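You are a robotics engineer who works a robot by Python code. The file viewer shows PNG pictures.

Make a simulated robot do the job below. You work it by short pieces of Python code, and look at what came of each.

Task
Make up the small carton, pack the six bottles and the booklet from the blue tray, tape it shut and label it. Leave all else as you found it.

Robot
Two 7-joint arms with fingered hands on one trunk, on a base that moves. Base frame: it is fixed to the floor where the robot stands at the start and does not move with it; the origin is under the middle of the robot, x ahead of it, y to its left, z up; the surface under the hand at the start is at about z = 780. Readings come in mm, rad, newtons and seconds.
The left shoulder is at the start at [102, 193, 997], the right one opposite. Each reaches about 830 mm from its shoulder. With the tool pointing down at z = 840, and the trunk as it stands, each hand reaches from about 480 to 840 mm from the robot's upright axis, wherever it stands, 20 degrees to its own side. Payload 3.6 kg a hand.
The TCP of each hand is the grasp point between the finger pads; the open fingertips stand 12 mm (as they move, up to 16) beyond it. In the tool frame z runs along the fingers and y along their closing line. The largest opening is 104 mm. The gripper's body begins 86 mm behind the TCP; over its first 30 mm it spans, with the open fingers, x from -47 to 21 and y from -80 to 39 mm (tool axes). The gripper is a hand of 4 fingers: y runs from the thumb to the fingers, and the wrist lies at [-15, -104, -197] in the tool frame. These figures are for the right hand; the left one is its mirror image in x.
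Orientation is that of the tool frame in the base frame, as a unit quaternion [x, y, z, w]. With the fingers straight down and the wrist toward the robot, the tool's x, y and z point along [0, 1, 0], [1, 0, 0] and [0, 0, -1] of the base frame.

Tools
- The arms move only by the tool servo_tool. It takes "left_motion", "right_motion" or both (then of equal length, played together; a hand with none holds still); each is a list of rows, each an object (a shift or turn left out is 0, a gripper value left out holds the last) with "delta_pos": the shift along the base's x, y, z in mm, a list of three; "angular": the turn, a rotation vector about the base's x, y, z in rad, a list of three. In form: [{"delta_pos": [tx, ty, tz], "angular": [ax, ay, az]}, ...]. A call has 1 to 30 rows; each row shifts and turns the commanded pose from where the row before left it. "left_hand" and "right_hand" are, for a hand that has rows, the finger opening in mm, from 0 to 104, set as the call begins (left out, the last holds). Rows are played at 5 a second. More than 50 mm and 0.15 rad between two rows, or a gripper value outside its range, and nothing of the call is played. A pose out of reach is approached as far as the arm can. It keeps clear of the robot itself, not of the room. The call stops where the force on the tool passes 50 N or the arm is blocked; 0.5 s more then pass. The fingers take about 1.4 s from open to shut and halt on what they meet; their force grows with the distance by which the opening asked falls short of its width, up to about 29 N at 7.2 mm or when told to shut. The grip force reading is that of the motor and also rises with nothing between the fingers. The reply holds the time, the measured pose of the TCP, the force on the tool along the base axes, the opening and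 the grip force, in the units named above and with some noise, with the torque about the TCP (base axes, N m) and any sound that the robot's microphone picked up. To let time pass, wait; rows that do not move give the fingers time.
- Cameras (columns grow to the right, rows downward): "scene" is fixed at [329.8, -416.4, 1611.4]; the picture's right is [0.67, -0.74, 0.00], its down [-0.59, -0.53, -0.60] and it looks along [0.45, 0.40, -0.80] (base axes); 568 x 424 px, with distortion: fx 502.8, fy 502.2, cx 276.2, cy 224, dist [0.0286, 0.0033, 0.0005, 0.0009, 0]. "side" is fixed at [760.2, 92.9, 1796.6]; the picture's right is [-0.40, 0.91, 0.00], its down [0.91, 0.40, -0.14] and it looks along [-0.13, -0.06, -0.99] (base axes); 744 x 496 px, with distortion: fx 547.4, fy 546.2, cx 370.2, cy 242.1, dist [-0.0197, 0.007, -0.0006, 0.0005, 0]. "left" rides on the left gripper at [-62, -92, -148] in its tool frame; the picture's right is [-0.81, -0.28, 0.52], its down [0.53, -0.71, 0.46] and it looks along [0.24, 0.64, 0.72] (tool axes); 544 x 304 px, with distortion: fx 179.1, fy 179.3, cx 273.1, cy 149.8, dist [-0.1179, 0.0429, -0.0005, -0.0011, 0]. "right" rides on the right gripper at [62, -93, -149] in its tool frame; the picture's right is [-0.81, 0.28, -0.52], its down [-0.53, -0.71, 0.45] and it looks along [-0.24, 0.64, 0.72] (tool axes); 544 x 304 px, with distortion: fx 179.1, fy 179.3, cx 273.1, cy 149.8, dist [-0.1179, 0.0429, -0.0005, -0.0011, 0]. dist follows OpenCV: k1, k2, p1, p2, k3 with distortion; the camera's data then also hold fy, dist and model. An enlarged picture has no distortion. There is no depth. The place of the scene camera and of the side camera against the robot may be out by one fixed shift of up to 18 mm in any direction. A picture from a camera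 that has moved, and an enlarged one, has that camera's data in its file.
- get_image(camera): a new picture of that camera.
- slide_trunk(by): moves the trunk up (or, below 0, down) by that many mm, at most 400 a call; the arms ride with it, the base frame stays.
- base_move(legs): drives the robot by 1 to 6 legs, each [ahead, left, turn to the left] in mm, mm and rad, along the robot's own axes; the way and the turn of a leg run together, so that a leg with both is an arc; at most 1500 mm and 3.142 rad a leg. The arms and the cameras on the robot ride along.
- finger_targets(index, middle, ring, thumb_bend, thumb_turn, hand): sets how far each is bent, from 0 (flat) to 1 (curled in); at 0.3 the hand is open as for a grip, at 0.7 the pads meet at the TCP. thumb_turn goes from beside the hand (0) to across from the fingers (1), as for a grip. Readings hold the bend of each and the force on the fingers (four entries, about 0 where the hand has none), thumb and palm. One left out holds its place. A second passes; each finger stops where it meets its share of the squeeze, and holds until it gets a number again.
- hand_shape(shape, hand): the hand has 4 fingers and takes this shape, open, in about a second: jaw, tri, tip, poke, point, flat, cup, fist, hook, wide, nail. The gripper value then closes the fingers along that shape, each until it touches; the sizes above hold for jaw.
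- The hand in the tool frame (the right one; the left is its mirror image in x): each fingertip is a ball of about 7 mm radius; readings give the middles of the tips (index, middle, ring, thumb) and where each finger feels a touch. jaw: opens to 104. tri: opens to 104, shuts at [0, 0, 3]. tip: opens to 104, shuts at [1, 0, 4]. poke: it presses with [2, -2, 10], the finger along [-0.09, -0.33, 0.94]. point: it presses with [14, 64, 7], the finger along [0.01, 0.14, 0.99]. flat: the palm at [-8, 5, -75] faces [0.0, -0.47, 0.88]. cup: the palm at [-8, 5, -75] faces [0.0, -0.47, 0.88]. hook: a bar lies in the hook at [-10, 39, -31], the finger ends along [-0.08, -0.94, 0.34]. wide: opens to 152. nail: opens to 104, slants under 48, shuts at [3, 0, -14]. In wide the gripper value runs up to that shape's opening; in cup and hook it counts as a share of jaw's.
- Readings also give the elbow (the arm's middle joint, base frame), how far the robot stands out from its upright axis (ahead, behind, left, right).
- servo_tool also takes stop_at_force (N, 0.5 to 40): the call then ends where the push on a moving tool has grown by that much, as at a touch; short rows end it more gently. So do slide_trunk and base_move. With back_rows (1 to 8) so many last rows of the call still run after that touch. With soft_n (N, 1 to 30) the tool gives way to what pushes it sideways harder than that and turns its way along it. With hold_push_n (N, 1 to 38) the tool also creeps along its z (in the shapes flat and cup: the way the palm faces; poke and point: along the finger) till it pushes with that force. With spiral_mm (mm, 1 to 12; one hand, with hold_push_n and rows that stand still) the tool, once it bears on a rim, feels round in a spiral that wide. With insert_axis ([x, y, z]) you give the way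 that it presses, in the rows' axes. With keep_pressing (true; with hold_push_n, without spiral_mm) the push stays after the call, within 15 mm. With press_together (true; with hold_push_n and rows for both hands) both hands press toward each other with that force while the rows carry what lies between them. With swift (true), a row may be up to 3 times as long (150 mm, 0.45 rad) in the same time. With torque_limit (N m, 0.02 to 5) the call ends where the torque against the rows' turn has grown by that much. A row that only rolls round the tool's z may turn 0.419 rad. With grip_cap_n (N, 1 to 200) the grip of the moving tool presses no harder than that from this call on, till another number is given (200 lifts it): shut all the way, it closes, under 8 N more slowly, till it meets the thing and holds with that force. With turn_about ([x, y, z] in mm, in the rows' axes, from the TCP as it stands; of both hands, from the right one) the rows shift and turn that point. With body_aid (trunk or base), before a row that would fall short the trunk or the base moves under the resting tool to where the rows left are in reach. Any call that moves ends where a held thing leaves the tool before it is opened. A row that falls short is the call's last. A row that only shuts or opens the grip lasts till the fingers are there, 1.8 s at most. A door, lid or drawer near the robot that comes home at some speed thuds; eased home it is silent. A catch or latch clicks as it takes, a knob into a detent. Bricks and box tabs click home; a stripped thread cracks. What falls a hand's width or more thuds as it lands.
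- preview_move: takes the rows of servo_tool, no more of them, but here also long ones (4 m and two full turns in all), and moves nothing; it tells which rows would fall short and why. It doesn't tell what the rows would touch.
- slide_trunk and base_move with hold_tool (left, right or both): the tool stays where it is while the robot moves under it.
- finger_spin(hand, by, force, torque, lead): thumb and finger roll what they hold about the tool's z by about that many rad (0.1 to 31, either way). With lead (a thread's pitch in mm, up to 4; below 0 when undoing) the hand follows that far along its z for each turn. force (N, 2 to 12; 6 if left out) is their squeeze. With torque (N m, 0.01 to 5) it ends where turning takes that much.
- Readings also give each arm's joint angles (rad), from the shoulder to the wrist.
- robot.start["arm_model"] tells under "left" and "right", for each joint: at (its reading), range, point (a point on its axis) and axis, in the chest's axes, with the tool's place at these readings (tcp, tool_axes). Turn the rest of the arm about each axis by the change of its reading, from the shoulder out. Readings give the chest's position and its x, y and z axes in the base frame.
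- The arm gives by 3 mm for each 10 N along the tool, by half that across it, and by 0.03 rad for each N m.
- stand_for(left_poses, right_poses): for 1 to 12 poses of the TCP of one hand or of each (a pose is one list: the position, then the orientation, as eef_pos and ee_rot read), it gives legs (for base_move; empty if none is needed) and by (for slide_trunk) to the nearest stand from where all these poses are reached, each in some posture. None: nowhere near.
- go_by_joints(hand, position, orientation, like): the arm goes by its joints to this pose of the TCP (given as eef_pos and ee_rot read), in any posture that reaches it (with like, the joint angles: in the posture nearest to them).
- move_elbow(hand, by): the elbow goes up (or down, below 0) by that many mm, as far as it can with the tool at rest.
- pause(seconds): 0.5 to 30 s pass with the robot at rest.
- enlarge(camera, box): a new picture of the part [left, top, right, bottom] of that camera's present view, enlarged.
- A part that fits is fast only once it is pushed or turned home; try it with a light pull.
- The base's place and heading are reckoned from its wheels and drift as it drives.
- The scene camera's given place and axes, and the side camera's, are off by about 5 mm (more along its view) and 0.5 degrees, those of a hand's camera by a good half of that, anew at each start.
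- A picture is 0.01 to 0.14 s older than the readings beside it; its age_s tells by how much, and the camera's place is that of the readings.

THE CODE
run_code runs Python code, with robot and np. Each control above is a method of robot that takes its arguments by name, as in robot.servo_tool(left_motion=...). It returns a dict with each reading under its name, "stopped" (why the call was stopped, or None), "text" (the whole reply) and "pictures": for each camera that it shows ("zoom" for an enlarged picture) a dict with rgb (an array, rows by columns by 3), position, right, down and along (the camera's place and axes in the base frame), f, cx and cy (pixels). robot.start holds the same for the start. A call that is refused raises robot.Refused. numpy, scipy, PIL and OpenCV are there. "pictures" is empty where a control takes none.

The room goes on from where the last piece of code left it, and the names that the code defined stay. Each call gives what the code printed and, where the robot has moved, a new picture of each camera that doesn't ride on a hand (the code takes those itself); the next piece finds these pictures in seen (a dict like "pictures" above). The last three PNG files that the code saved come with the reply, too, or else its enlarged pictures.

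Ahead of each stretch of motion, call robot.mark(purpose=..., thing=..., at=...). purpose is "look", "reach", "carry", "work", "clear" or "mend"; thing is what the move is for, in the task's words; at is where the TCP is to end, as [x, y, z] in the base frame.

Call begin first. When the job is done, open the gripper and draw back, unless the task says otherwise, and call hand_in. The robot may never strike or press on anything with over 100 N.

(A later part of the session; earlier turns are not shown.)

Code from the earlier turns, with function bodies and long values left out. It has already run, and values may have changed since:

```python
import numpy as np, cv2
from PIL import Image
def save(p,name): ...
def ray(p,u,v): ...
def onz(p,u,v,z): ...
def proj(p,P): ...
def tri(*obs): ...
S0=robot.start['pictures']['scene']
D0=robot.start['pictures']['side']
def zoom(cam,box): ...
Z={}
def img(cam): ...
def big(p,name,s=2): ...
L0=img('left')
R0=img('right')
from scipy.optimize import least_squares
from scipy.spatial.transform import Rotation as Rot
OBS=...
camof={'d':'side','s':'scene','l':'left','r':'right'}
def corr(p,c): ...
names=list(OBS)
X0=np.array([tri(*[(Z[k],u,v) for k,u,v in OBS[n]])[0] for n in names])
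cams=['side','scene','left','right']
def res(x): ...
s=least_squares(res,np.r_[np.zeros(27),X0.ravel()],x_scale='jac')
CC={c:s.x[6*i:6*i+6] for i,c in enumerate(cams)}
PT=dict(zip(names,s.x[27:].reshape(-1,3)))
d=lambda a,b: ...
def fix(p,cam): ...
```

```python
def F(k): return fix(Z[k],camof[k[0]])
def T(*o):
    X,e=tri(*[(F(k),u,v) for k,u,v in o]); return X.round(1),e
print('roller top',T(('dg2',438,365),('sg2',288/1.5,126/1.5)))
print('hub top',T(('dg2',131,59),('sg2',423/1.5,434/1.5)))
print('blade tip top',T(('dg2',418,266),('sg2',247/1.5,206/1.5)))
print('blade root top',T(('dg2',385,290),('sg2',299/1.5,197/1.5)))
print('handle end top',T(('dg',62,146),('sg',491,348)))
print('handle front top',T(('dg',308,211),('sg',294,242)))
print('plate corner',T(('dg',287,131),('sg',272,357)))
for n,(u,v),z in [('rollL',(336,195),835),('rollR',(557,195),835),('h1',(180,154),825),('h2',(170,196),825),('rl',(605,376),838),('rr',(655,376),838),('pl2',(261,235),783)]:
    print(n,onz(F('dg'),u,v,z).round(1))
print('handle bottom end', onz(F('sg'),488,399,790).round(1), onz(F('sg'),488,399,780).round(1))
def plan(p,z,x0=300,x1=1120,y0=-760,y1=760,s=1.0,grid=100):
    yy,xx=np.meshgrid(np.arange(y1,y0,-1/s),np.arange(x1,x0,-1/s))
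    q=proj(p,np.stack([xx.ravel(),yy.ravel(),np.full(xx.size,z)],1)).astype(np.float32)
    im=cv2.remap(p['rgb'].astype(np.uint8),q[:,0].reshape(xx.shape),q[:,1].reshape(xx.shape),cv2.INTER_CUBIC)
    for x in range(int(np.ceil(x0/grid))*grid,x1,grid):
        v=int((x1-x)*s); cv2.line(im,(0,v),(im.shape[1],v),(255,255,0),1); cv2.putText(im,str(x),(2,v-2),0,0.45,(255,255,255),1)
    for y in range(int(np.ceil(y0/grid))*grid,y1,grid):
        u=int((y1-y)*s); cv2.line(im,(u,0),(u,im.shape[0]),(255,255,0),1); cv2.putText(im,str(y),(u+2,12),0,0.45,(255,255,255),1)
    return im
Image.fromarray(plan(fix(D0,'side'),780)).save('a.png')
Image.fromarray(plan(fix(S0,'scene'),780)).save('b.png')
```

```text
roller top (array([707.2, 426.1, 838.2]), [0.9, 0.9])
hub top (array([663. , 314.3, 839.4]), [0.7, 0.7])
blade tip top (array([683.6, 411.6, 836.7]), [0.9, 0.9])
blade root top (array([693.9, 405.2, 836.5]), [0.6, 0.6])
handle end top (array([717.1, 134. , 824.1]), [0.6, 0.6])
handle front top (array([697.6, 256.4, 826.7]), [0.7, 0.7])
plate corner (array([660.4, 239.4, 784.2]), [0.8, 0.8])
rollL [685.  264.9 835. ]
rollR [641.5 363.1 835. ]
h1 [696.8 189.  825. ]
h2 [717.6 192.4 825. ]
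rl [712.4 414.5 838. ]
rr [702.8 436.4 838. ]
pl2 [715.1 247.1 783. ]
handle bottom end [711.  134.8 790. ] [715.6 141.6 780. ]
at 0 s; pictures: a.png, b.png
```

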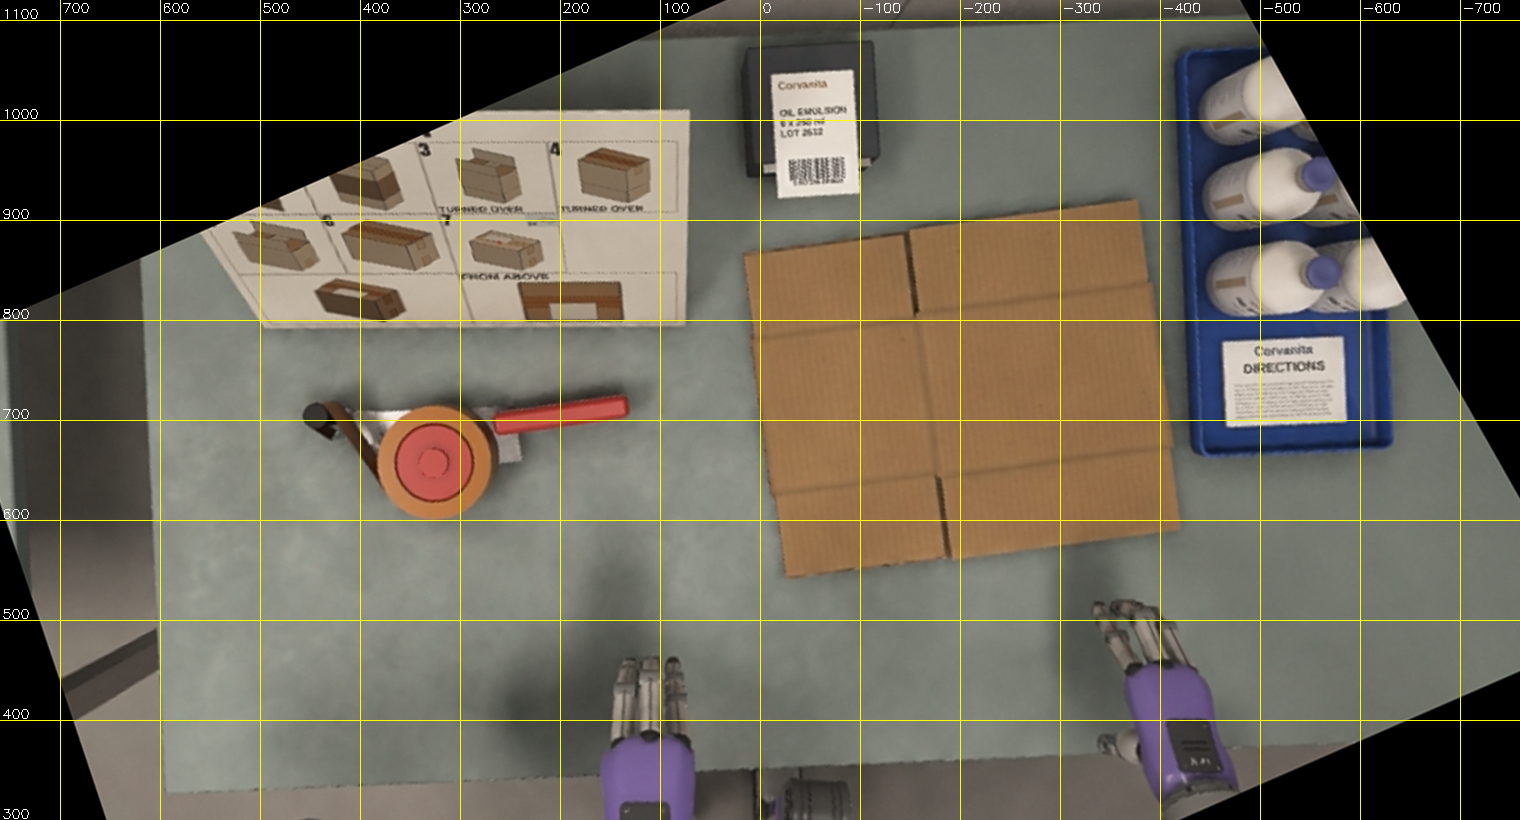

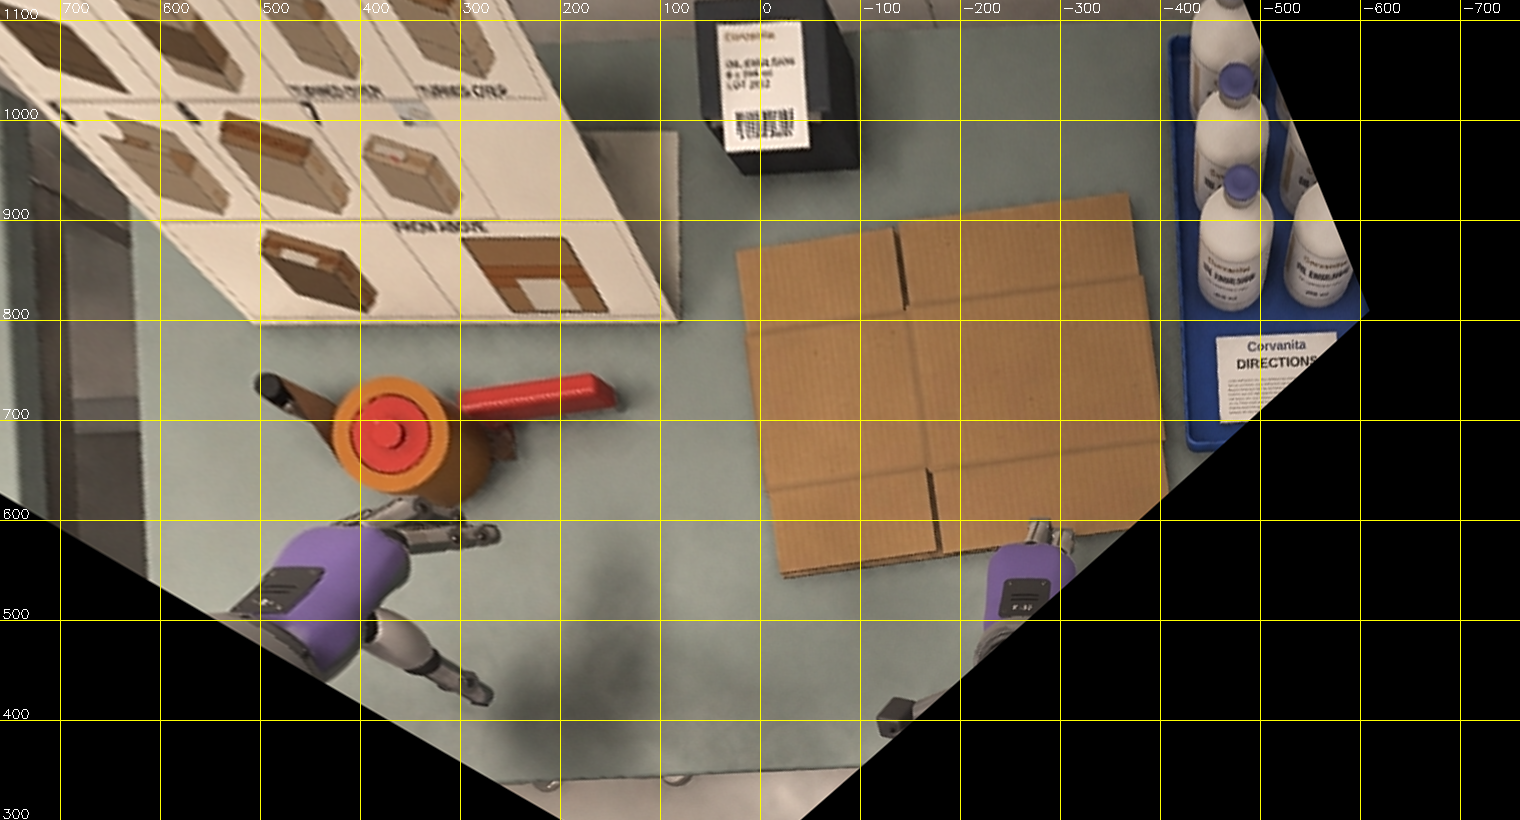

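```python
from scipy.spatial.transform import Slerp
ST={'r':robot.start}
LOG=[]
def upd(r):
    if 'left_eef_pos' in r: ST['r']=r; LOG.append({k:v for k,v in r.items() if k!='pictures'})
    return r
def pos(h): return np.array(ST['r'][h+'_eef_pos'],float)
def rot(h): return Rot.from_quat(ST['r'][h+'_ee_rot'])
def tips(h): return pos(h)+rot(h).apply(np.array(ST['r'][h+'_fingertips'],float))
def unit(v): v=np.array(v,float); return v/np.linalg.norm(v)
def RZY(z,y):
    z=unit(z); y=np.array(y,float); y=unit(y-z*(y@z)); return Rot.from_matrix(np.stack([np.cross(y,z),y,z],1))
def RV(ax,deg): return Rot.from_rotvec(unit(ax)*np.radians(deg))
X_,Y_,Z_=np.eye(3)
RD=RZY([0,0,-1],[1,0,0])
AM=robot.start['arm_model']
def fk(h,q,chest=None):
    m=AM[h]; R=np.eye(3); t=np.zeros(3); pts=[]
    for i in range(7):
        p=np.array(m['point'][i]); a=unit(m['axis'][i]); pts.append(R@p+t)
        Ri=Rot.from_rotvec(a*(q[i]-m['at'][i])).as_matrix()
        t=R@(p-Ri@p)+t; R=R@Ri
    P=R@np.array(m['tcp'])+t; M=R@np.array(m['tool_axes']).T
    cp,ca=chest if chest is not None else (np.array(ST['r']['chest position']),np.array(ST['r']['chest axes']).T)
    return cp+ca@P, Rot.from_matrix(ca@M), cp+np.array(pts)@ca.T
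def ik(h,P,R,q0,chest=None,w=0.02):
    rg=np.array(AM[h]['range']); mid=rg.mean(1); q0=np.clip(q0,rg[:,0]+1e-3,rg[:,1]-1e-3)
    def f(q):
        p,r,_=fk(h,q,chest); return np.r_[(p-P)/2,(r*R.inv()).as_rotvec()*60,w*30*(q-q0),0.6*((q-mid)/(rg[:,1]-mid))**5]
    s=least_squares(f,q0,bounds=(rg[:,0],rg[:,1]),max_nfev=60)
    p,r,pts=fk(h,s.x,chest); return s.x,np.linalg.norm(p-P),np.degrees((r*R.inv()).magnitude()),pts
for h in('left','right'):
    p,r,pts=fk(h,ST['r'][h+'_joint angles']); print(p,r.as_quat(),pts.round(0))
for u,v in [(130,249),(235,290),(336,348)]:
    P=onz(F('dg2'),u,v,783)-[707.2,426.1,0]; print('plate h,u',(P[:2]@[0.157,-0.988]).round(1),(P[:2]@[-0.988,-0.157]).round(1))
Z['re3']=zoom('right',[170,105,260,160]); big(Z['re3'],'a.png',1.6)
Z['sb']=zoom('scene',[425,355,520,424]); big(Z['sb'],'b.png',1.5)
Z['db']=zoom('side',[20,125,144,215]); save(Z['db'],'c.png')
```

```text
[461.513  97.309 999.065] [ 0.707  0.707  0.    -0.   ] [[ 102.  125.  996.]
 [ 102.  193.  996.]
 [ 176.  250. 1007.]
 [ 360.  363. 1051.]
 [ 376.  285. 1106.]
 [ 357.  112. 1196.]
 [ 390.  112. 1152.]]
[ 480.256 -295.576  895.087] [ 0.707  0.708 -0.001  0.   ] [[ 102. -124.  996.]
 [ 102. -192.  996.]
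 [ 127. -279.  970.]
 [ 209. -478.  925.]
 [ 277. -437.  981.]
 [ 376. -310. 1092.]
 [ 409. -310. 1048.]]
plate h,u 77.7 9.0
plate h,u 44.4 5.3
plate h,u 11.5 -3.6
at 0 s; pictures: a.png, b.png, c.png
```

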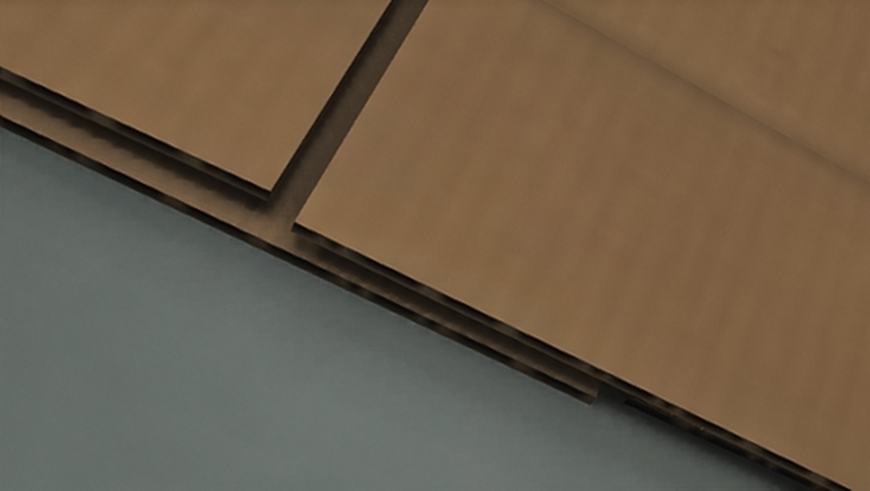

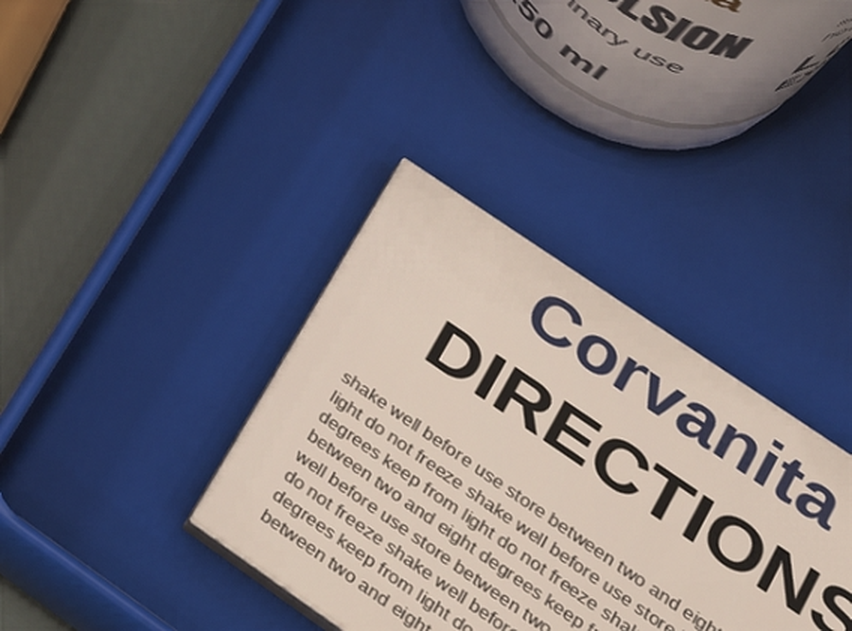

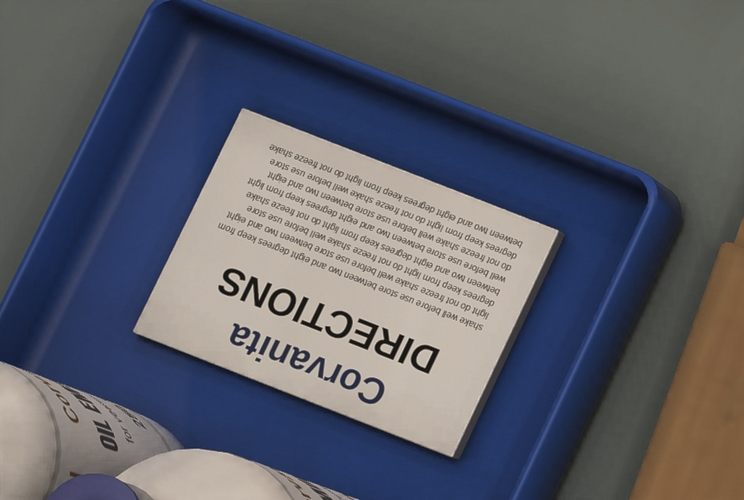

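```python
def onplane(p,u,v,P0,n):
    o,d=ray(p,u,v); return o+d*((np.array(P0)-o)@n)/(d@n)
ex=unit([0.991,0.133,0]); ey=np.cross(Z_,ex)
def meas(k,s,pts):
    p=F(k); B=onz(p,pts[0][0]/s,pts[0][1]/s,780); print('base',B.round(1),[onplane(p,u/s,v/s,B,ex).round(1) for u,v in pts[1:]])
meas('re2',1.5,[(73,102),(68,89),(85,70),(80,57)])
meas('re3',1.6,[(270,249),(268,240),(271,200),(269,191),(295,232),(293,223)])
meas('re3',1.6,[(589,403),(588,394),(600,386),(600,377),(626,403)])
print(T(('db',135,331),('sb',851/1.5,455/1.5)),T(('db',455,458),('sb',404/1.5,158/1.5)),T(('db',559,231),('sb',187/1.5,521/1.5)))
print(onz(F('db'),243,108,790),onz(F('db'),135,331,790))
```

```text
base [541.4 -24.1 780. ] [array([541.4, -24.1, 782.8]), array([542. , -28.1, 789.9]), array([542. , -28.1, 792.6])]
base [ 564.2 -185.2  780. ] [array([ 564. , -184.3,  782.4]), array([ 563.8, -182.5,  794.5]), array([ 563.7, -181.7,  796.7]), array([ 564.6, -188.2,  788.6]), array([ 564.4, -187.3,  791. ])]
base [ 572.4 -250.9  780. ] [array([ 572.2, -249.7,  782.8]), array([ 572.3, -250.6,  787.2]), array([ 572.2, -249.6,  790. ]), array([ 573.2, -256.9,  785.7])]
(array([ 775.8, -545.5,  817.4]), [11.0, 11.0]) (array([ 778.5, -456.4,  787.6]), [0.1, 0.1]) (array([ 694.4, -460.4,  788.1]), [0.3, 0.3])
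[ 699.947 -578.103  790.   ] [ 783.464 -574.165  790.   ]
at 0 s; pictures: none, as the robot has not moved
```

```python
big(zoom('right',[200,195,320,270]),'a.png',1.6)
big(zoom('scene',[0,160,130,275]),'b.png',1.8)
save(zoom('side',[370,30,540,190]),'c.png')
```

```text
at 0 s; pictures: a.png, b.png, c.png
```

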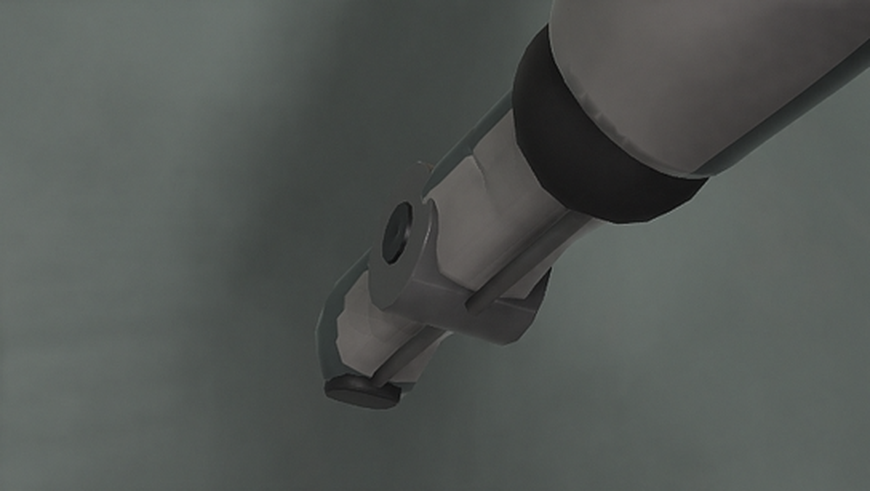

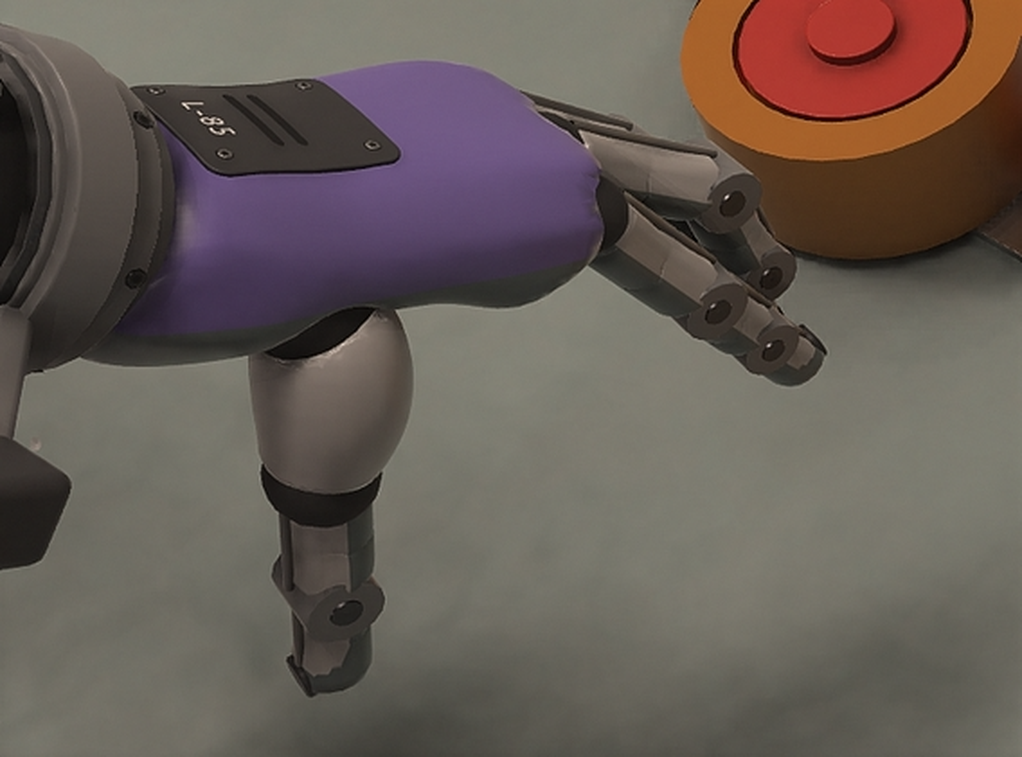

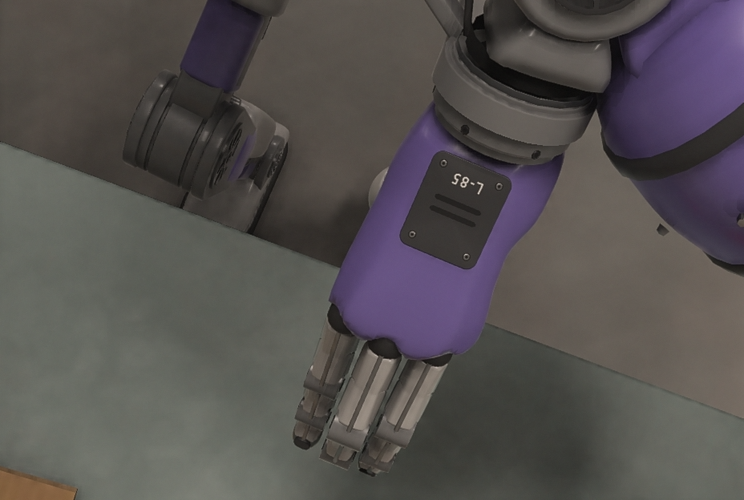

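```python
np.set_printoptions(precision=1,suppress=True,linewidth=160)
from scipy.interpolate import PchipInterpolator
def path(P0,R0,wps,v=40,w=0.12,n=None,ease=True,lin=False):
    Ps=[np.array(P0,float)]+[np.array(a[0],float) for a in wps]; Rs=[R0]
    for a in wps: Rs.append(a[1] if len(a)>1 and a[1] is not None else Rs[-1])
    d=[max(np.linalg.norm(Ps[i+1]-Ps[i])/v,(Rs[i+1]*Rs[i].inv()).magnitude()/w,1e-3) for i in range(len(Ps)-1)]
    u=np.r_[0,np.cumsum(d)]
    fp=(lambda x:np.stack([np.interp(x,u,np.array(Ps)[:,k]) for k in range(3)],-1)) if (lin or len(Ps)<3) else PchipInterpolator(u,np.array(Ps))
    fr=Slerp(u,Rot.concatenate(Rs))
    uu=np.linspace(0,u[-1],400); pp=fp(uu); rr=fr(uu)
    c=np.r_[0,np.cumsum(np.maximum(np.maximum(np.linalg.norm(np.diff(pp,axis=0),axis=1)/v,(rr[1:]*rr[:-1].inv()).magnitude()/w),1e-7))]
    if n is None: n=max(1,int(np.ceil(c[-1]+(1 if ease and c[-1]>1.5 else 0))))
    wt=np.ones(n)
    if ease and n>=3: wt[0]=0.55; wt[-1]=0.45
    x=np.clip(np.interp(np.cumsum(wt)/wt.sum()*c[-1],c,uu),0,u[-1])
    return [(fp(a),fr(a)) for a in x]
def torows(P0,R0,poses):
    rows=[]
    for P,R in poses:
        rows.append({'delta_pos':[float(a) for a in P-P0],'angular':[float(a) for a in (R*R0.inv()).as_rotvec()]}); P0,R0=P,R
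    return rows
def show(r=None,hs=('left','right')):
    r=r or ST['r']; print('t',r['t'],'stopped:',r['stopped'])
    for h in hs:
        print(h[0],'pos',np.array(r[h+'_eef_pos']),'F',np.array(r[h+'_contact_force']),'T',r[h+'_wrist_torque'],'gap',r[h+'_finger_gap'],'grip',r[h+'_grasp_force'],'ff',r[h+'_finger forces'])
    for k in r:
        if 'sound' in k or 'touch' in k or 'mean' in k or 'short' in k or 'heard' in k: print('  ',k,r[k])
def plan2(L=None,R=None,v=40,w=0.12,n=None,ease=True,lin=False):
    W={h:x for h,x in(('left',L),('right',R)) if x is not None}
    if n is None: n=max(len(path(pos(h),rot(h),x,v,w,None,ease,lin)) for h,x in W.items())
    return {h:path(pos(h),rot(h),x,v,w,n,ease,lin) for h,x in W.items()},n
def play(PP,still=0,quiet=False,**kw):
    rows={h:torows(pos(h),rot(h),p)+[{'delta_pos':[0,0,0]}]*still for h,p in PP.items()}; n=len(next(iter(rows.values())))
    k=int(np.ceil(n/30)); m=int(np.ceil(n/k))
    for i in range(0,n,m):
        r=upd(robot.servo_tool(**{h+'_motion':x[i:i+m] for h,x in rows.items()},**kw))
        if r['stopped']: break
    if not quiet: show(r,tuple(PP))
    for h,p in PP.items():
        e=np.linalg.norm(pos(h)-p[-1][0]); a=np.degrees((rot(h)*p[-1][1].inv()).magnitude())
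        if (e>3 or a>1.5) and not quiet: print('  ',h,'off by',(pos(h)-p[-1][0]).round(1),round(a,1),'deg')
    return r
def go(L=None,R=None,v=40,w=0.12,n=None,ease=True,lin=False,still=0,quiet=False,**kw):
    PP,n=plan2(L,R,v,w,n,ease,lin); return play(PP,still,quiet,**kw)
def pv(L=None,R=None):
    W={h:x for h,x in(('left',L),('right',R)) if x is not None}
    n=min(30,max(len(path(pos(h),rot(h),x,45,0.14)) for h,x in W.items()))
    r=robot.preview_move(**{h+'_motion':torows(pos(h),rot(h),path(pos(h),rot(h),x,45,0.14,n)) for h,x in W.items()}); print(r['text']); return r
def mark(p,t,at): robot.mark(purpose=p,thing=t,at=[float(a) for a in at])
O=np.array([622,-11,780.])
def CT(t,s,z=0): return O+t*ex-s*ey+z*Z_
mark('reach','carton',CT(-190,280,60))
r=upd(robot.hand_shape(shape='flat',hand='right')); print(r['text'])
```

```text
t: 0.9
left_eef_pos: [461.6, 96.9, 1000.2]
left_ee_rot: [0.706, 0.708, 0.0, 0.0]
left_contact_force: [0.0, -0.1, -0.1]
left_wrist_torque: [0.03, -0.03, -0.03]
left_finger_gap: 103.7
left_grasp_force: 0.0
left_shape: jaw
left_bend: [0.3, 0.3, 0.3, 0.3, 0.97]
left_finger forces: [0.0, 0.1, 0.0, 0.0, 0.0, 0.1]
left_fingertips: [[-6.2, 58.4, 1.9], [11.2, 58.9, 3.3], [27.3, 60.1, -0.4], [0.7, -59.0, 2.0]]
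left_joint angles: [2.384, 0.649, -0.972, 2.162, 1.379, -2.011, 1.351]
left_elbow: [360.6, 362.4, 1050.8]
right_eef_pos: [480.8, -296.5, 897.9]
right_ee_rot: [0.707, 0.707, 0.001, 0.0]
right_contact_force: [-0.2, 0.3, -0.7]
right_wrist_torque: [0.0, -0.02, 0.01]
right_finger_gap: 0.0
right_grasp_force: 0.1
right_shape: flat
right_bend: [0.01, 0.01, 0.02, 0.32, 0.07]
right_finger forces: [0.0, 0.0, 0.0, 0.0, 0.0, 0.0]
right_fingertips: [[11.0, 94.2, -21.2], [-11.2, 104.0, -18.0], [-32.1, 95.0, -21.0], [49.1, 51.5, -44.3]]
right_joint angles: [1.431, 1.18, -0.246, 2.243, 1.194, -1.724, 0.714]
right_elbow: [210.1, -477.2, 927.7]
trunk travel left (down, up): [-225.0, 311.0]
robot x, y, heading: [0.2, -2.6, 0.002]
stands out: [595.0, 294.0, 436.0, 556.0]
chest position: [86.1, 0.6, 1008.2]
chest axes: [[0.7872, 0.0, -0.6167], [0.0, 1.0, 0.0], [0.6167, 0.0, 0.7872]]
at 1 s; pictures: scene, side
```

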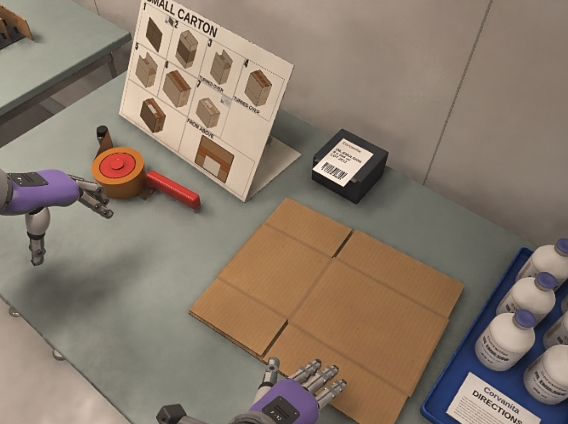

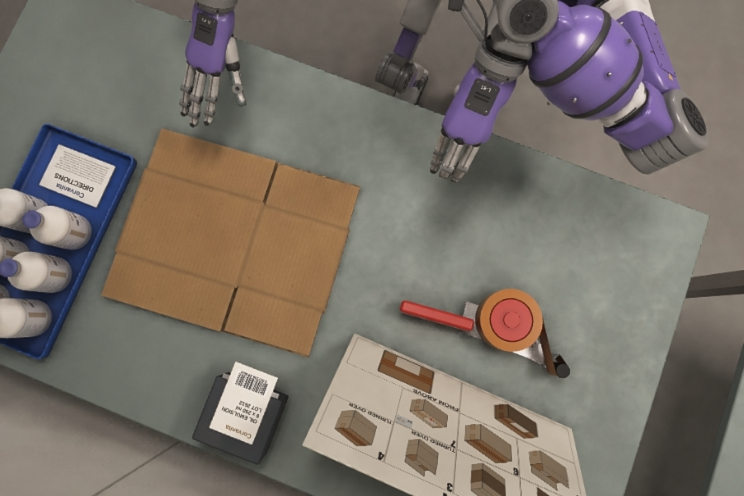

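```python
MT=np.array([-11.2,104.0,-18.0])
yaw0=np.degrees(np.arctan2(ex[1],ex[0]))
def Rflat(slope,yaw=None): return RV(Z_,yaw0 if yaw is None else yaw)*RV(Y_,slope-28)*RD
def at(tip,R,loc): return (np.array(tip)-R.apply(loc),R)
q=np.array(ST['r']['right_joint angles'])
for sl,t in[(50,-95),(72,-95),(50,-88),(30,-87),(12,-85),(12,-35)]:
    P,R=at(CT(t,290,7),Rflat(sl),MT); q,e,a,pts=ik('right',P,R,q); print(sl,P,np.round(q,2).tolist(),round(e,1),round(a,1),'elbow',pts[3],'wrist',pts[5])
RL=RV(Z_,yaw0-5)*RD
PL=CT(20,12,14)-RL.apply([0.7,-59,2]); print(PL)
pv(L=[(PL+[0,0,60],RL),(PL,RL)],R=[at(CT(-100,290,40),Rflat(72),MT),at(CT(-89,290,7),Rflat(72),MT),at(CT(-87,290,7),Rflat(40),MT),at(CT(-85,290,7),Rflat(12),MT),at(CT(-35,290,10),Rflat(12),MT)]);
```

```text
50 [ 462.7 -313.7  809.3] [1.48, 1.19, -0.54, 2.02, 1.33, -1.73, 0.5] 0.0 0.0 elbow [ 214.5 -475.6  924.8] wrist [ 441.9 -331.6 1031.3]
72 [ 478.4 -311.6  846.3] [2.08, 1.0, -1.14, 1.59, 1.54, -1.98, 0.45] 0.0 0.0 elbow [ 292.5 -440.1  978.1] wrist [ 541.6 -318.2 1060.8]
50 [ 469.6 -312.8  809.3] [1.97, 1.3, -1.14, 1.99, 1.44, -1.53, 0.54] 0.0 0.0 elbow [ 210.1 -485.6  978.8] wrist [ 448.9 -330.7 1031.3]
30 [ 469.2 -312.8  772.6] [1.84, 1.55, -1.25, 2.25, 1.14, -1.01, 0.68] 0.0 0.0 elbow [ 136.  -503.5  991.4] wrist [ 374.6 -340.6  973.4]
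12 [ 480.7 -311.3  741. ] [1.75, 1.65, -1.48, 2.33, 0.44, -0.62, 1.15] 0.0 0.0 elbow [ 106.4 -505.3  996.4] wrist [ 329.3 -346.7  901.9]
12 [ 530.2 -304.6  741. ] [1.79, 1.5, -1.45, 2.19, 0.55, -0.66, 1.06] 0.0 0.0 elbow [ 150.2 -501.   976.7] wrist [ 378.8 -340.1  901.8]
[702.4 -18.2 796. ]
every row is in reach
left fingertips at the last pose, as now bent (base frame): [[760.0, -22.0, 793.0], [761.0, -5.0, 792.0], [761.0, 12.0, 796.0], [643.0, -21.0, 794.0]]
right fingertips at the last pose, as now bent (base frame): [[613.0, -282.0, 789.0], [627.0, -302.0, 789.0], [619.0, -325.0, 790.0], [561.0, -251.0, 801.0]]
at 1 s; pictures: scene, side
```

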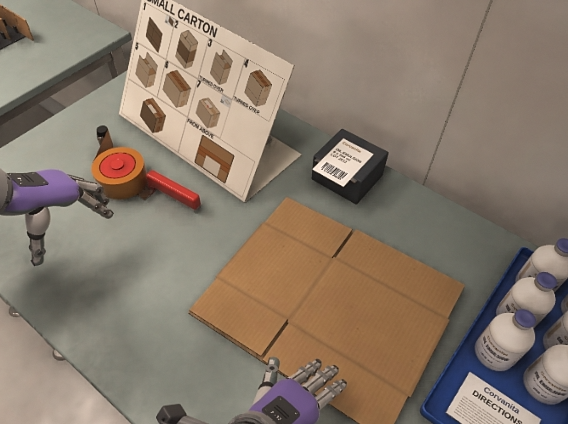

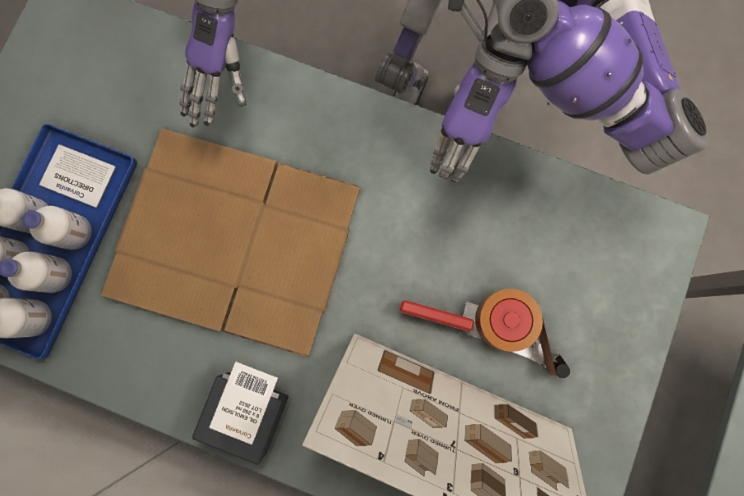

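```python
mark('reach','carton',PL+[0,0,12])
r=go(L=[(PL+[-25,15,70],RL),(PL+[0,0,12],RL)],R=[at(CT(-96,290,50),Rflat(60),MT),at(CT(-96,290,16),Rflat(72),MT)])
print(tips('left'),tips('right'))
L1=img('left');R1=img('right');big(L1,'a.png');big(R1,'b.png')
```

```text
t 3.4 stopped: None
l pos [701.3 -17.9 809.7] F [ 0.  -0.3  0.6] T [0.01, 0.0, 0.03] gap 103.7 grip 0.1 ff [0.1, 0.0, 0.1, 0.0, 0.0, 0.0]
r pos [ 477.3 -312.   853.5] F [-0.4 -0.4 -1.3] T [0.01, 0.0, 0.01] gap 0.0 grip 0.1 ff [0.1, 0.1, 0.0, 0.0, 0.0, 0.0]
[[759.9 -21.8 808.1]
 [759.7  -4.4 806.6]
 [760.3  11.8 810.3]
 [642.3 -19.5 807.5]] [[ 556.4 -290.   803.4]
 [ 568.1 -309.9  794.8]
 [ 568.3 -332.9  801.9]
 [ 544.  -260.1  847.8]]
at 3 s; pictures: scene, side, a.png, b.png
```

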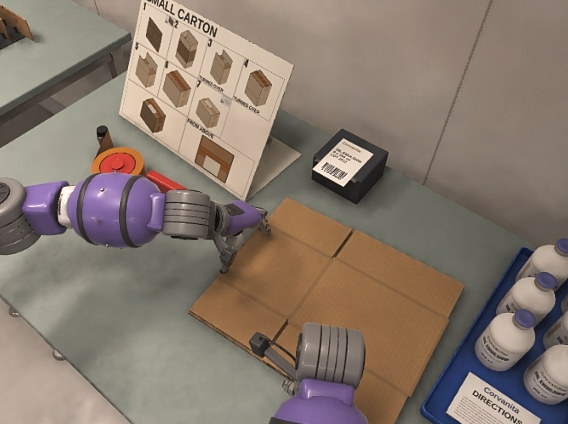

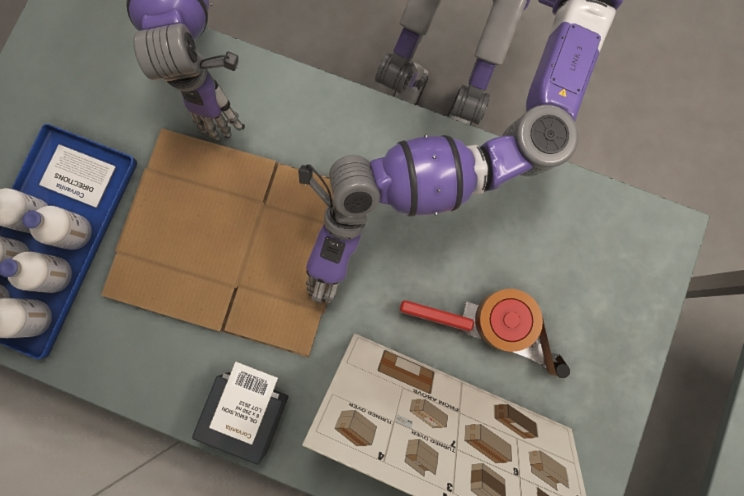

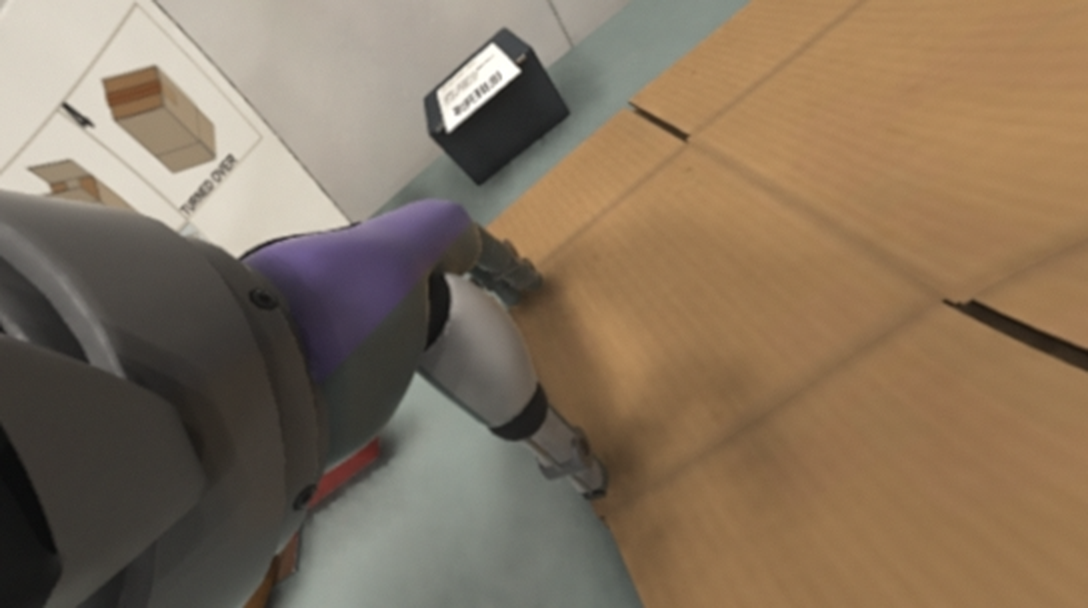

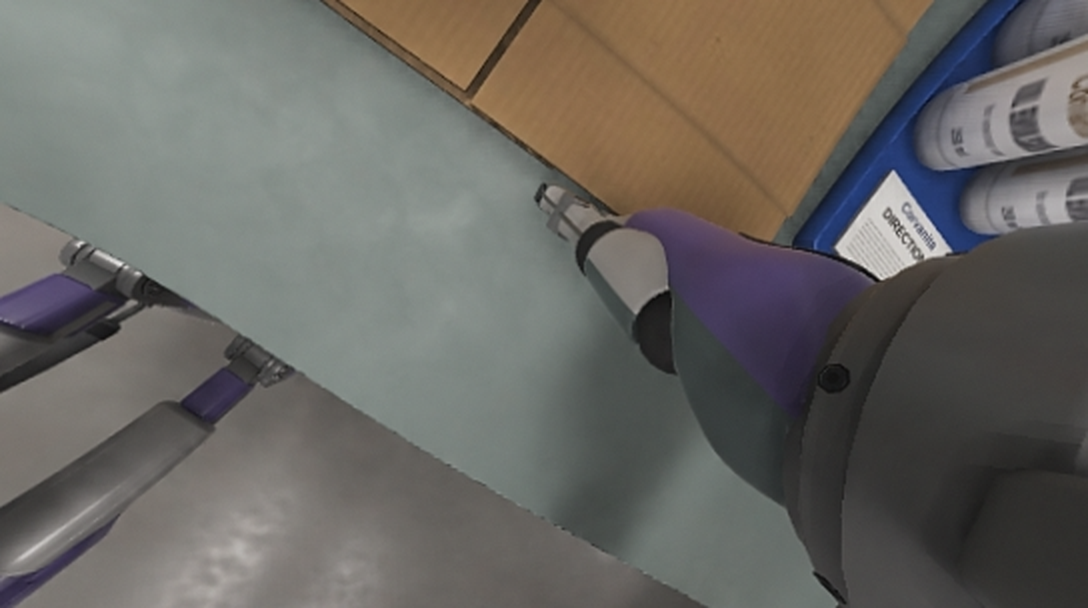

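```python
def camM(p): return np.stack([p['right'],p['down'],p['along']],1)
HC={c:np.r_[camM(p).T@CC[c][:3],camM(p).T@CC[c][3:]] for c,p in(('left',L0),('right',R0))}
def fix(p,cam):
    if cam in HC: M=camM(p); return corr(p,np.r_[M@HC[cam][:3],M@HC[cam][3:]])
    return corr(p,CC[cam])
def toC(P): d=np.array(P)-O; return np.array([d@ex,-d@ey,d[2]])
def over(p,cam,polys=(),pts=(),name='a.png',s=2,col=(0,255,0)):
    q=fix(p,cam); im=cv2.resize(p['rgb'].astype(np.uint8),None,fx=s,fy=s,interpolation=cv2.INTER_CUBIC)
    for poly in polys:
        poly=np.array(poly,float)
        for a,b in zip(poly[:-1],poly[1:]):
            X=a+np.linspace(0,1,12)[:,None]*(b-a)
            if ((X-q['position'])@q['along']).min()<20: continue
            cv2.polylines(im,[np.round(((proj(q,X)+0.5)*s-0.5)*8).astype(np.int32)],False,col,1,cv2.LINE_AA,3)
    for P in pts:
        u=(proj(q,P)[0]+0.5)*s-0.5; cv2.circle(im,(int(u[0]),int(u[1])),3,(255,0,0),-1)
    Image.fromarray(im).save(name)
l=fix(L1,'left'); rr=fix(R1,'right')
print(toC(onz(l,604/2,520/2,787.5)),toC(onz(l,642/2,605/2,787.5)),toC(onz(l,945/2,300/2,791)),toC(onz(l,688/2,138/2,791)))
print(toC(onz(rr,473/2,100/2,790.5)),toC(onz(rr,612/2,208/2,790.5)),toC(onz(rr,788/2,214/2,790.5)))
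print([toC(p) for p in tips('left')],[toC(p) for p in tips('right')])
z=zoom('side',[170,90,290,170]); over(z,'side',[[CT(-81,160,10.5),CT(-81,395,10.5)]],tips('right'),'a.png',1.3)
z=zoom('scene',[190,195,310,290]); over(z,'scene',[[CT(0,0,7.5),CT(161,0,7.5)]],tips('left'),'b.png',1.6)
```

```text
[3.9 2.3 7.5] [-29.8   2.7   7.5] [  5.3 163.9  11. ] [167.7 166.5  11. ]
[-77.2 168.1  10.5] [-79.  278.7  10.5] [  4.7 399.4  10.5]
[array([135.2,  29. ,  28.1]), array([137.4,  11.8,  26.6]), array([140.1,  -4.2,  30.3]), array([19. , 11.2, 27.5])] [array([-102.1,  267.8,   23.4]), array([-93.2, 289.1,  14.8]), array([-96.1, 311.9,  21.9]), array([-110.4,  236.5,   67.8])]
at 3 s; pictures: a.png, b.png
```

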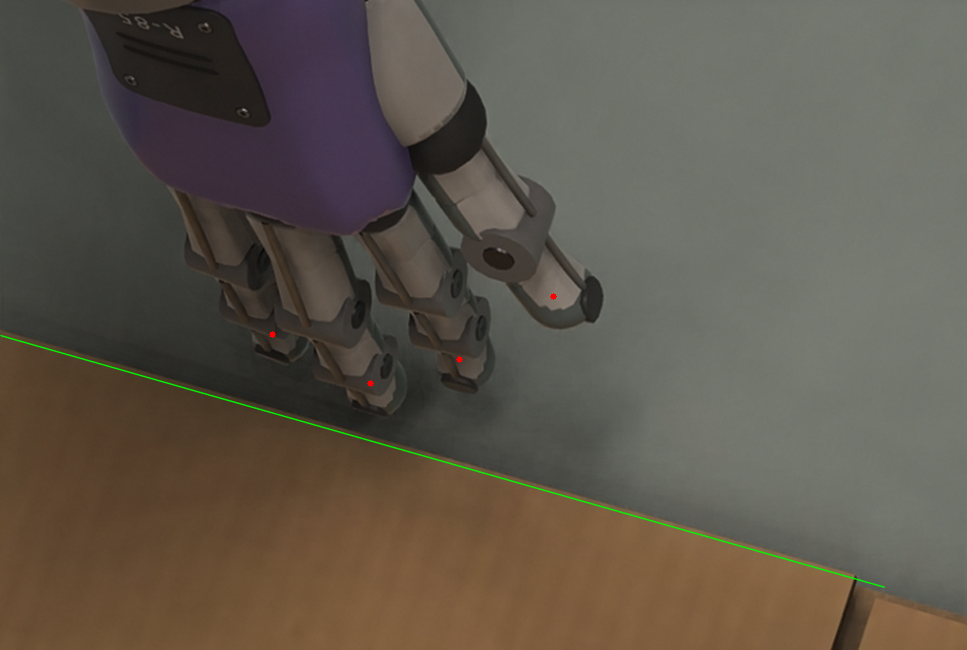

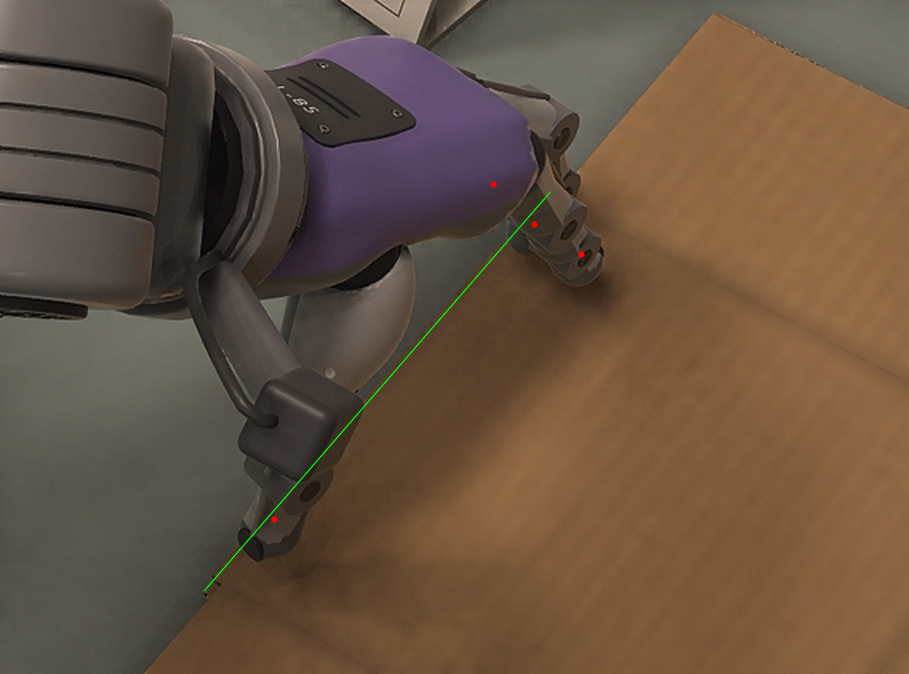

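```python
def step(h,d,n,**kw):
    r=upd(robot.servo_tool(**{h+'_motion':[{'delta_pos':[float(a)/n for a in d]}]*n},**kw)); show(r); return r
mark('work','carton',pos('left')+[0,0,-14])
r=step('left',[0.3,-1.5,-19],7,stop_at_force=9)
print([toC(p) for p in tips('left')])
mark('reach','carton flap',pos('right')+[0,0,-8])
r=step('right',[0,0,-12],8,stop_at_force=2)
print([toC(p) for p in tips('right')]); print(r['text'])
```

```text
t 5.4 stopped: stopped in row 7 (left hand): the force on the tool changed by as much as was asked; the commanded pose now lies on the row's line, as far along as the tool got
l pos [703.4 -19.5 798.2] F [-1.  -0.6  2.3] T [0.04, -0.2, 0.0] gap 103.8 grip 0.0 ff [0.0, 2.7, 0.1, 0.0, 0.1, 0.0]
r pos [ 477.3 -312.1  853.6] F [0.5 0.6 0.2] T [-0.02, 0.03, -0.01] gap 0.0 grip 0.0 ff [0.0, 0.0, 0.0, 0.0, 0.0, 0.1]
   left_touch [None, [7.1, 62.3, 11.2], None, None]
[array([137.1,  30.8,  17.2]), array([139.3,  13.5,  15.8]), array([141.9,  -2.4,  19.5]), array([19.4, 13.7, 14.9])]
t 7.4 stopped: stopped in row 7 (right hand): the force on the tool changed by as much as was asked; the commanded pose now lies on the row's line, as far along as the tool got
l pos [702.1 -19.7 798.8] F [0.8 0.2 1.5] T [0.02, -0.06, -0.01] gap 103.8 grip 0.2 ff [0.1, 1.1, 0.0, 0.0, 0.0, 0.0]
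r pos [ 476.9 -313.8  845.8] F [ 0.6 -0.6  1.1] T [0.03, -0.05, -0.01] gap 0.0 grip 0.0 ff [0.0, 0.5, 0.1, 0.1, 0.0, 0.1]
   left_touch [None, [6.8, 61.4, 12.3], None, None]
   right_touch [None, [-10.7, 111.2, -15.3], None, None]
[array([-102.9,  270.5,   16. ]), array([-93.7, 290.9,   7.3]), array([-96.7, 313.7,  14.4]), array([-110.4,  240.8,   60.5])]
t: 7.4
left_eef_pos: [702.1, -19.7, 798.8]
left_ee_rot: [0.693, 0.721, 0.004, 0.004]
left_contact_force: [0.8, 0.2, 1.5]
left_wrist_torque: [0.02, -0.06, -0.01]
left_finger_gap: 103.8
left_grasp_force: 0.2
left_shape: jaw
left_bend: [0.3, 0.31, 0.3, 0.3, 0.97]
left_finger forces: [0.1, 1.1, 0.0, 0.0, 0.0, 0.0]
left_fingertips: [[-6.2, 58.4, 1.9], [11.1, 58.4, 3.4], [27.3, 60.1, -0.4], [0.2, -58.6, 1.9]]
left_touch: [-, [6.8, 61.4, 12.3], -, -]
left_joint angles: [2.171, 0.169, -1.45, 1.175, 0.894, -1.318, 1.091]
left_elbow: [417.1, 216.5, 976.8]
right_eef_pos: [476.9, -313.8, 845.8]
right_ee_rot: [0.612, 0.698, -0.28, -0.245]
right_contact_force: [0.6, -0.6, 1.1]
right_wrist_torque: [0.03, -0.05, -0.01]
right_finger_gap: 0.0
right_grasp_force: 0.0
right_shape: flat
right_bend: [0.01, 0.0, 0.0, 0.7, 0.0]
right_finger forces: [0.0, 0.5, 0.1, 0.1, 0.0, 0.1]
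right_fingertips: [[10.5, 93.1, -20.1], [-9.9, 105.8, -20.1], [-32.7, 98.8, -23.2], [40.2, 56.9, -47.0]]
right_touch: [-, [-10.7, 111.2, -15.3], -, -]
right_joint angles: [2.22, 1.033, -1.337, 1.602, 1.62, -1.897, 0.449]
right_elbow: [284.9, -445.0, 998.8]
right joints allow a turn about the tool's z of: [1.745, -1.396]
trunk travel left (down, up): [-222.0, 314.0]
robot x, y, heading: [0.2, -2.6, 0.002]
stands out: [777.0, 295.0, 286.0, 515.0]
chest position: [86.4, -0.0, 1006.4]
chest axes: [[0.7855, 0.0, -0.6188], [0.0, 1.0, 0.0], [0.6188, 0.0, 0.7855]]
stopped in row 7 (right hand): the force on the tool changed by as much as was asked; the commanded pose now lies on the row's line, as far along as the tool got
at 7 s; pictures: scene, side
```

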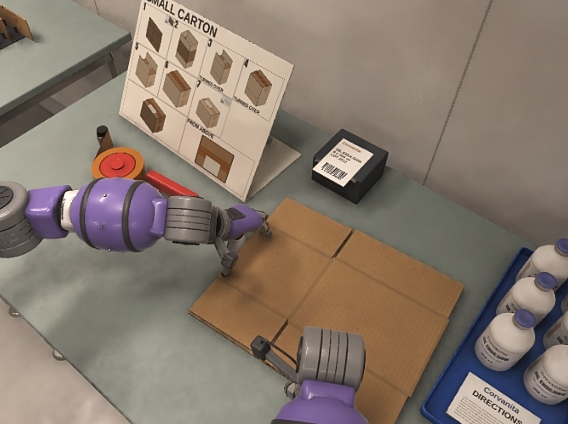

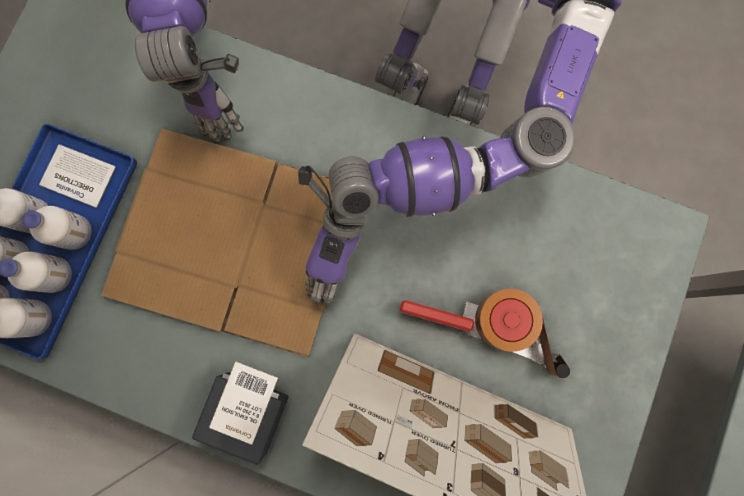

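```python
ZR=[{'delta_pos':[0,0,0]}]
mark('work','carton',pos('left'))
r=upd(robot.servo_tool(left_motion=ZR*4,hold_push_n=13,keep_pressing=True)); show(r)
mark('reach','carton flap',pos('right')+ex*9)
r=step('right',ex*11+[0,0,0.3],7,stop_at_force=2.5)
print([toC(p) for p in tips('right')])
z=zoom('side',[170,90,290,170]); over(z,'side',[],tips('right'),'a.png',1.3)
```

```text
t 8.5 stopped: None
l pos [702.4 -21.1 798.3] F [-3.3  1.6 12.9] T [0.12, -0.5, 0.14] gap 102.9 grip 0.0 ff [0.0, 10.5, 0.0, 0.0, 2.0, 0.0]
r pos [ 476.8 -311.7  844.7] F [-0.4  0.1 -0.5] T [0.03, -0.06, -0.01] gap 0.0 grip 0.0 ff [0.1, 0.2, 0.0, 0.0, 0.0, 0.0]
   left_mean force [-1.35, 1.32, 8.58]
   left_touch [None, [6.6, 60.0, 11.2], None, [0.3, -59.7, 8.5]]
   right_mean force [0.14, 0.22, 0.09]
t 11.4 stopped: stopped in row 7 (right hand): the force on the tool changed by as much as was asked; the commanded pose now lies on the row's line, as far along as the tool got
l pos [702.3 -20.  796.4] F [-2.7  1.4 12.7] T [0.07, -0.19, 0.06] gap 94.6 grip 0.1 ff [0.0, 8.2, 0.0, 0.0, 4.3, 0.0]
r pos [ 487.1 -310.6  846.1] F [-3.4 -0.8  0.8] T [-0.07, -0.01, -0.06] gap 0.0 grip 0.0 ff [0.0, 2.5, 0.0, 0.0, 0.0, 0.0]
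   left_touch [None, [7.3, 64.2, 10.6], None, [-3.7, -64.4, 8.2]]
   right_touch [None, [-10.7, 107.5, -26.0], None, None]
[array([-90.7, 268.3,  16.9]), array([-84.9, 290.7,   7.3]), array([-86.1, 311.9,  14.7]), array([-99.9, 238.9,  60.8])]
at 12 s; pictures: scene, side, a.png
```

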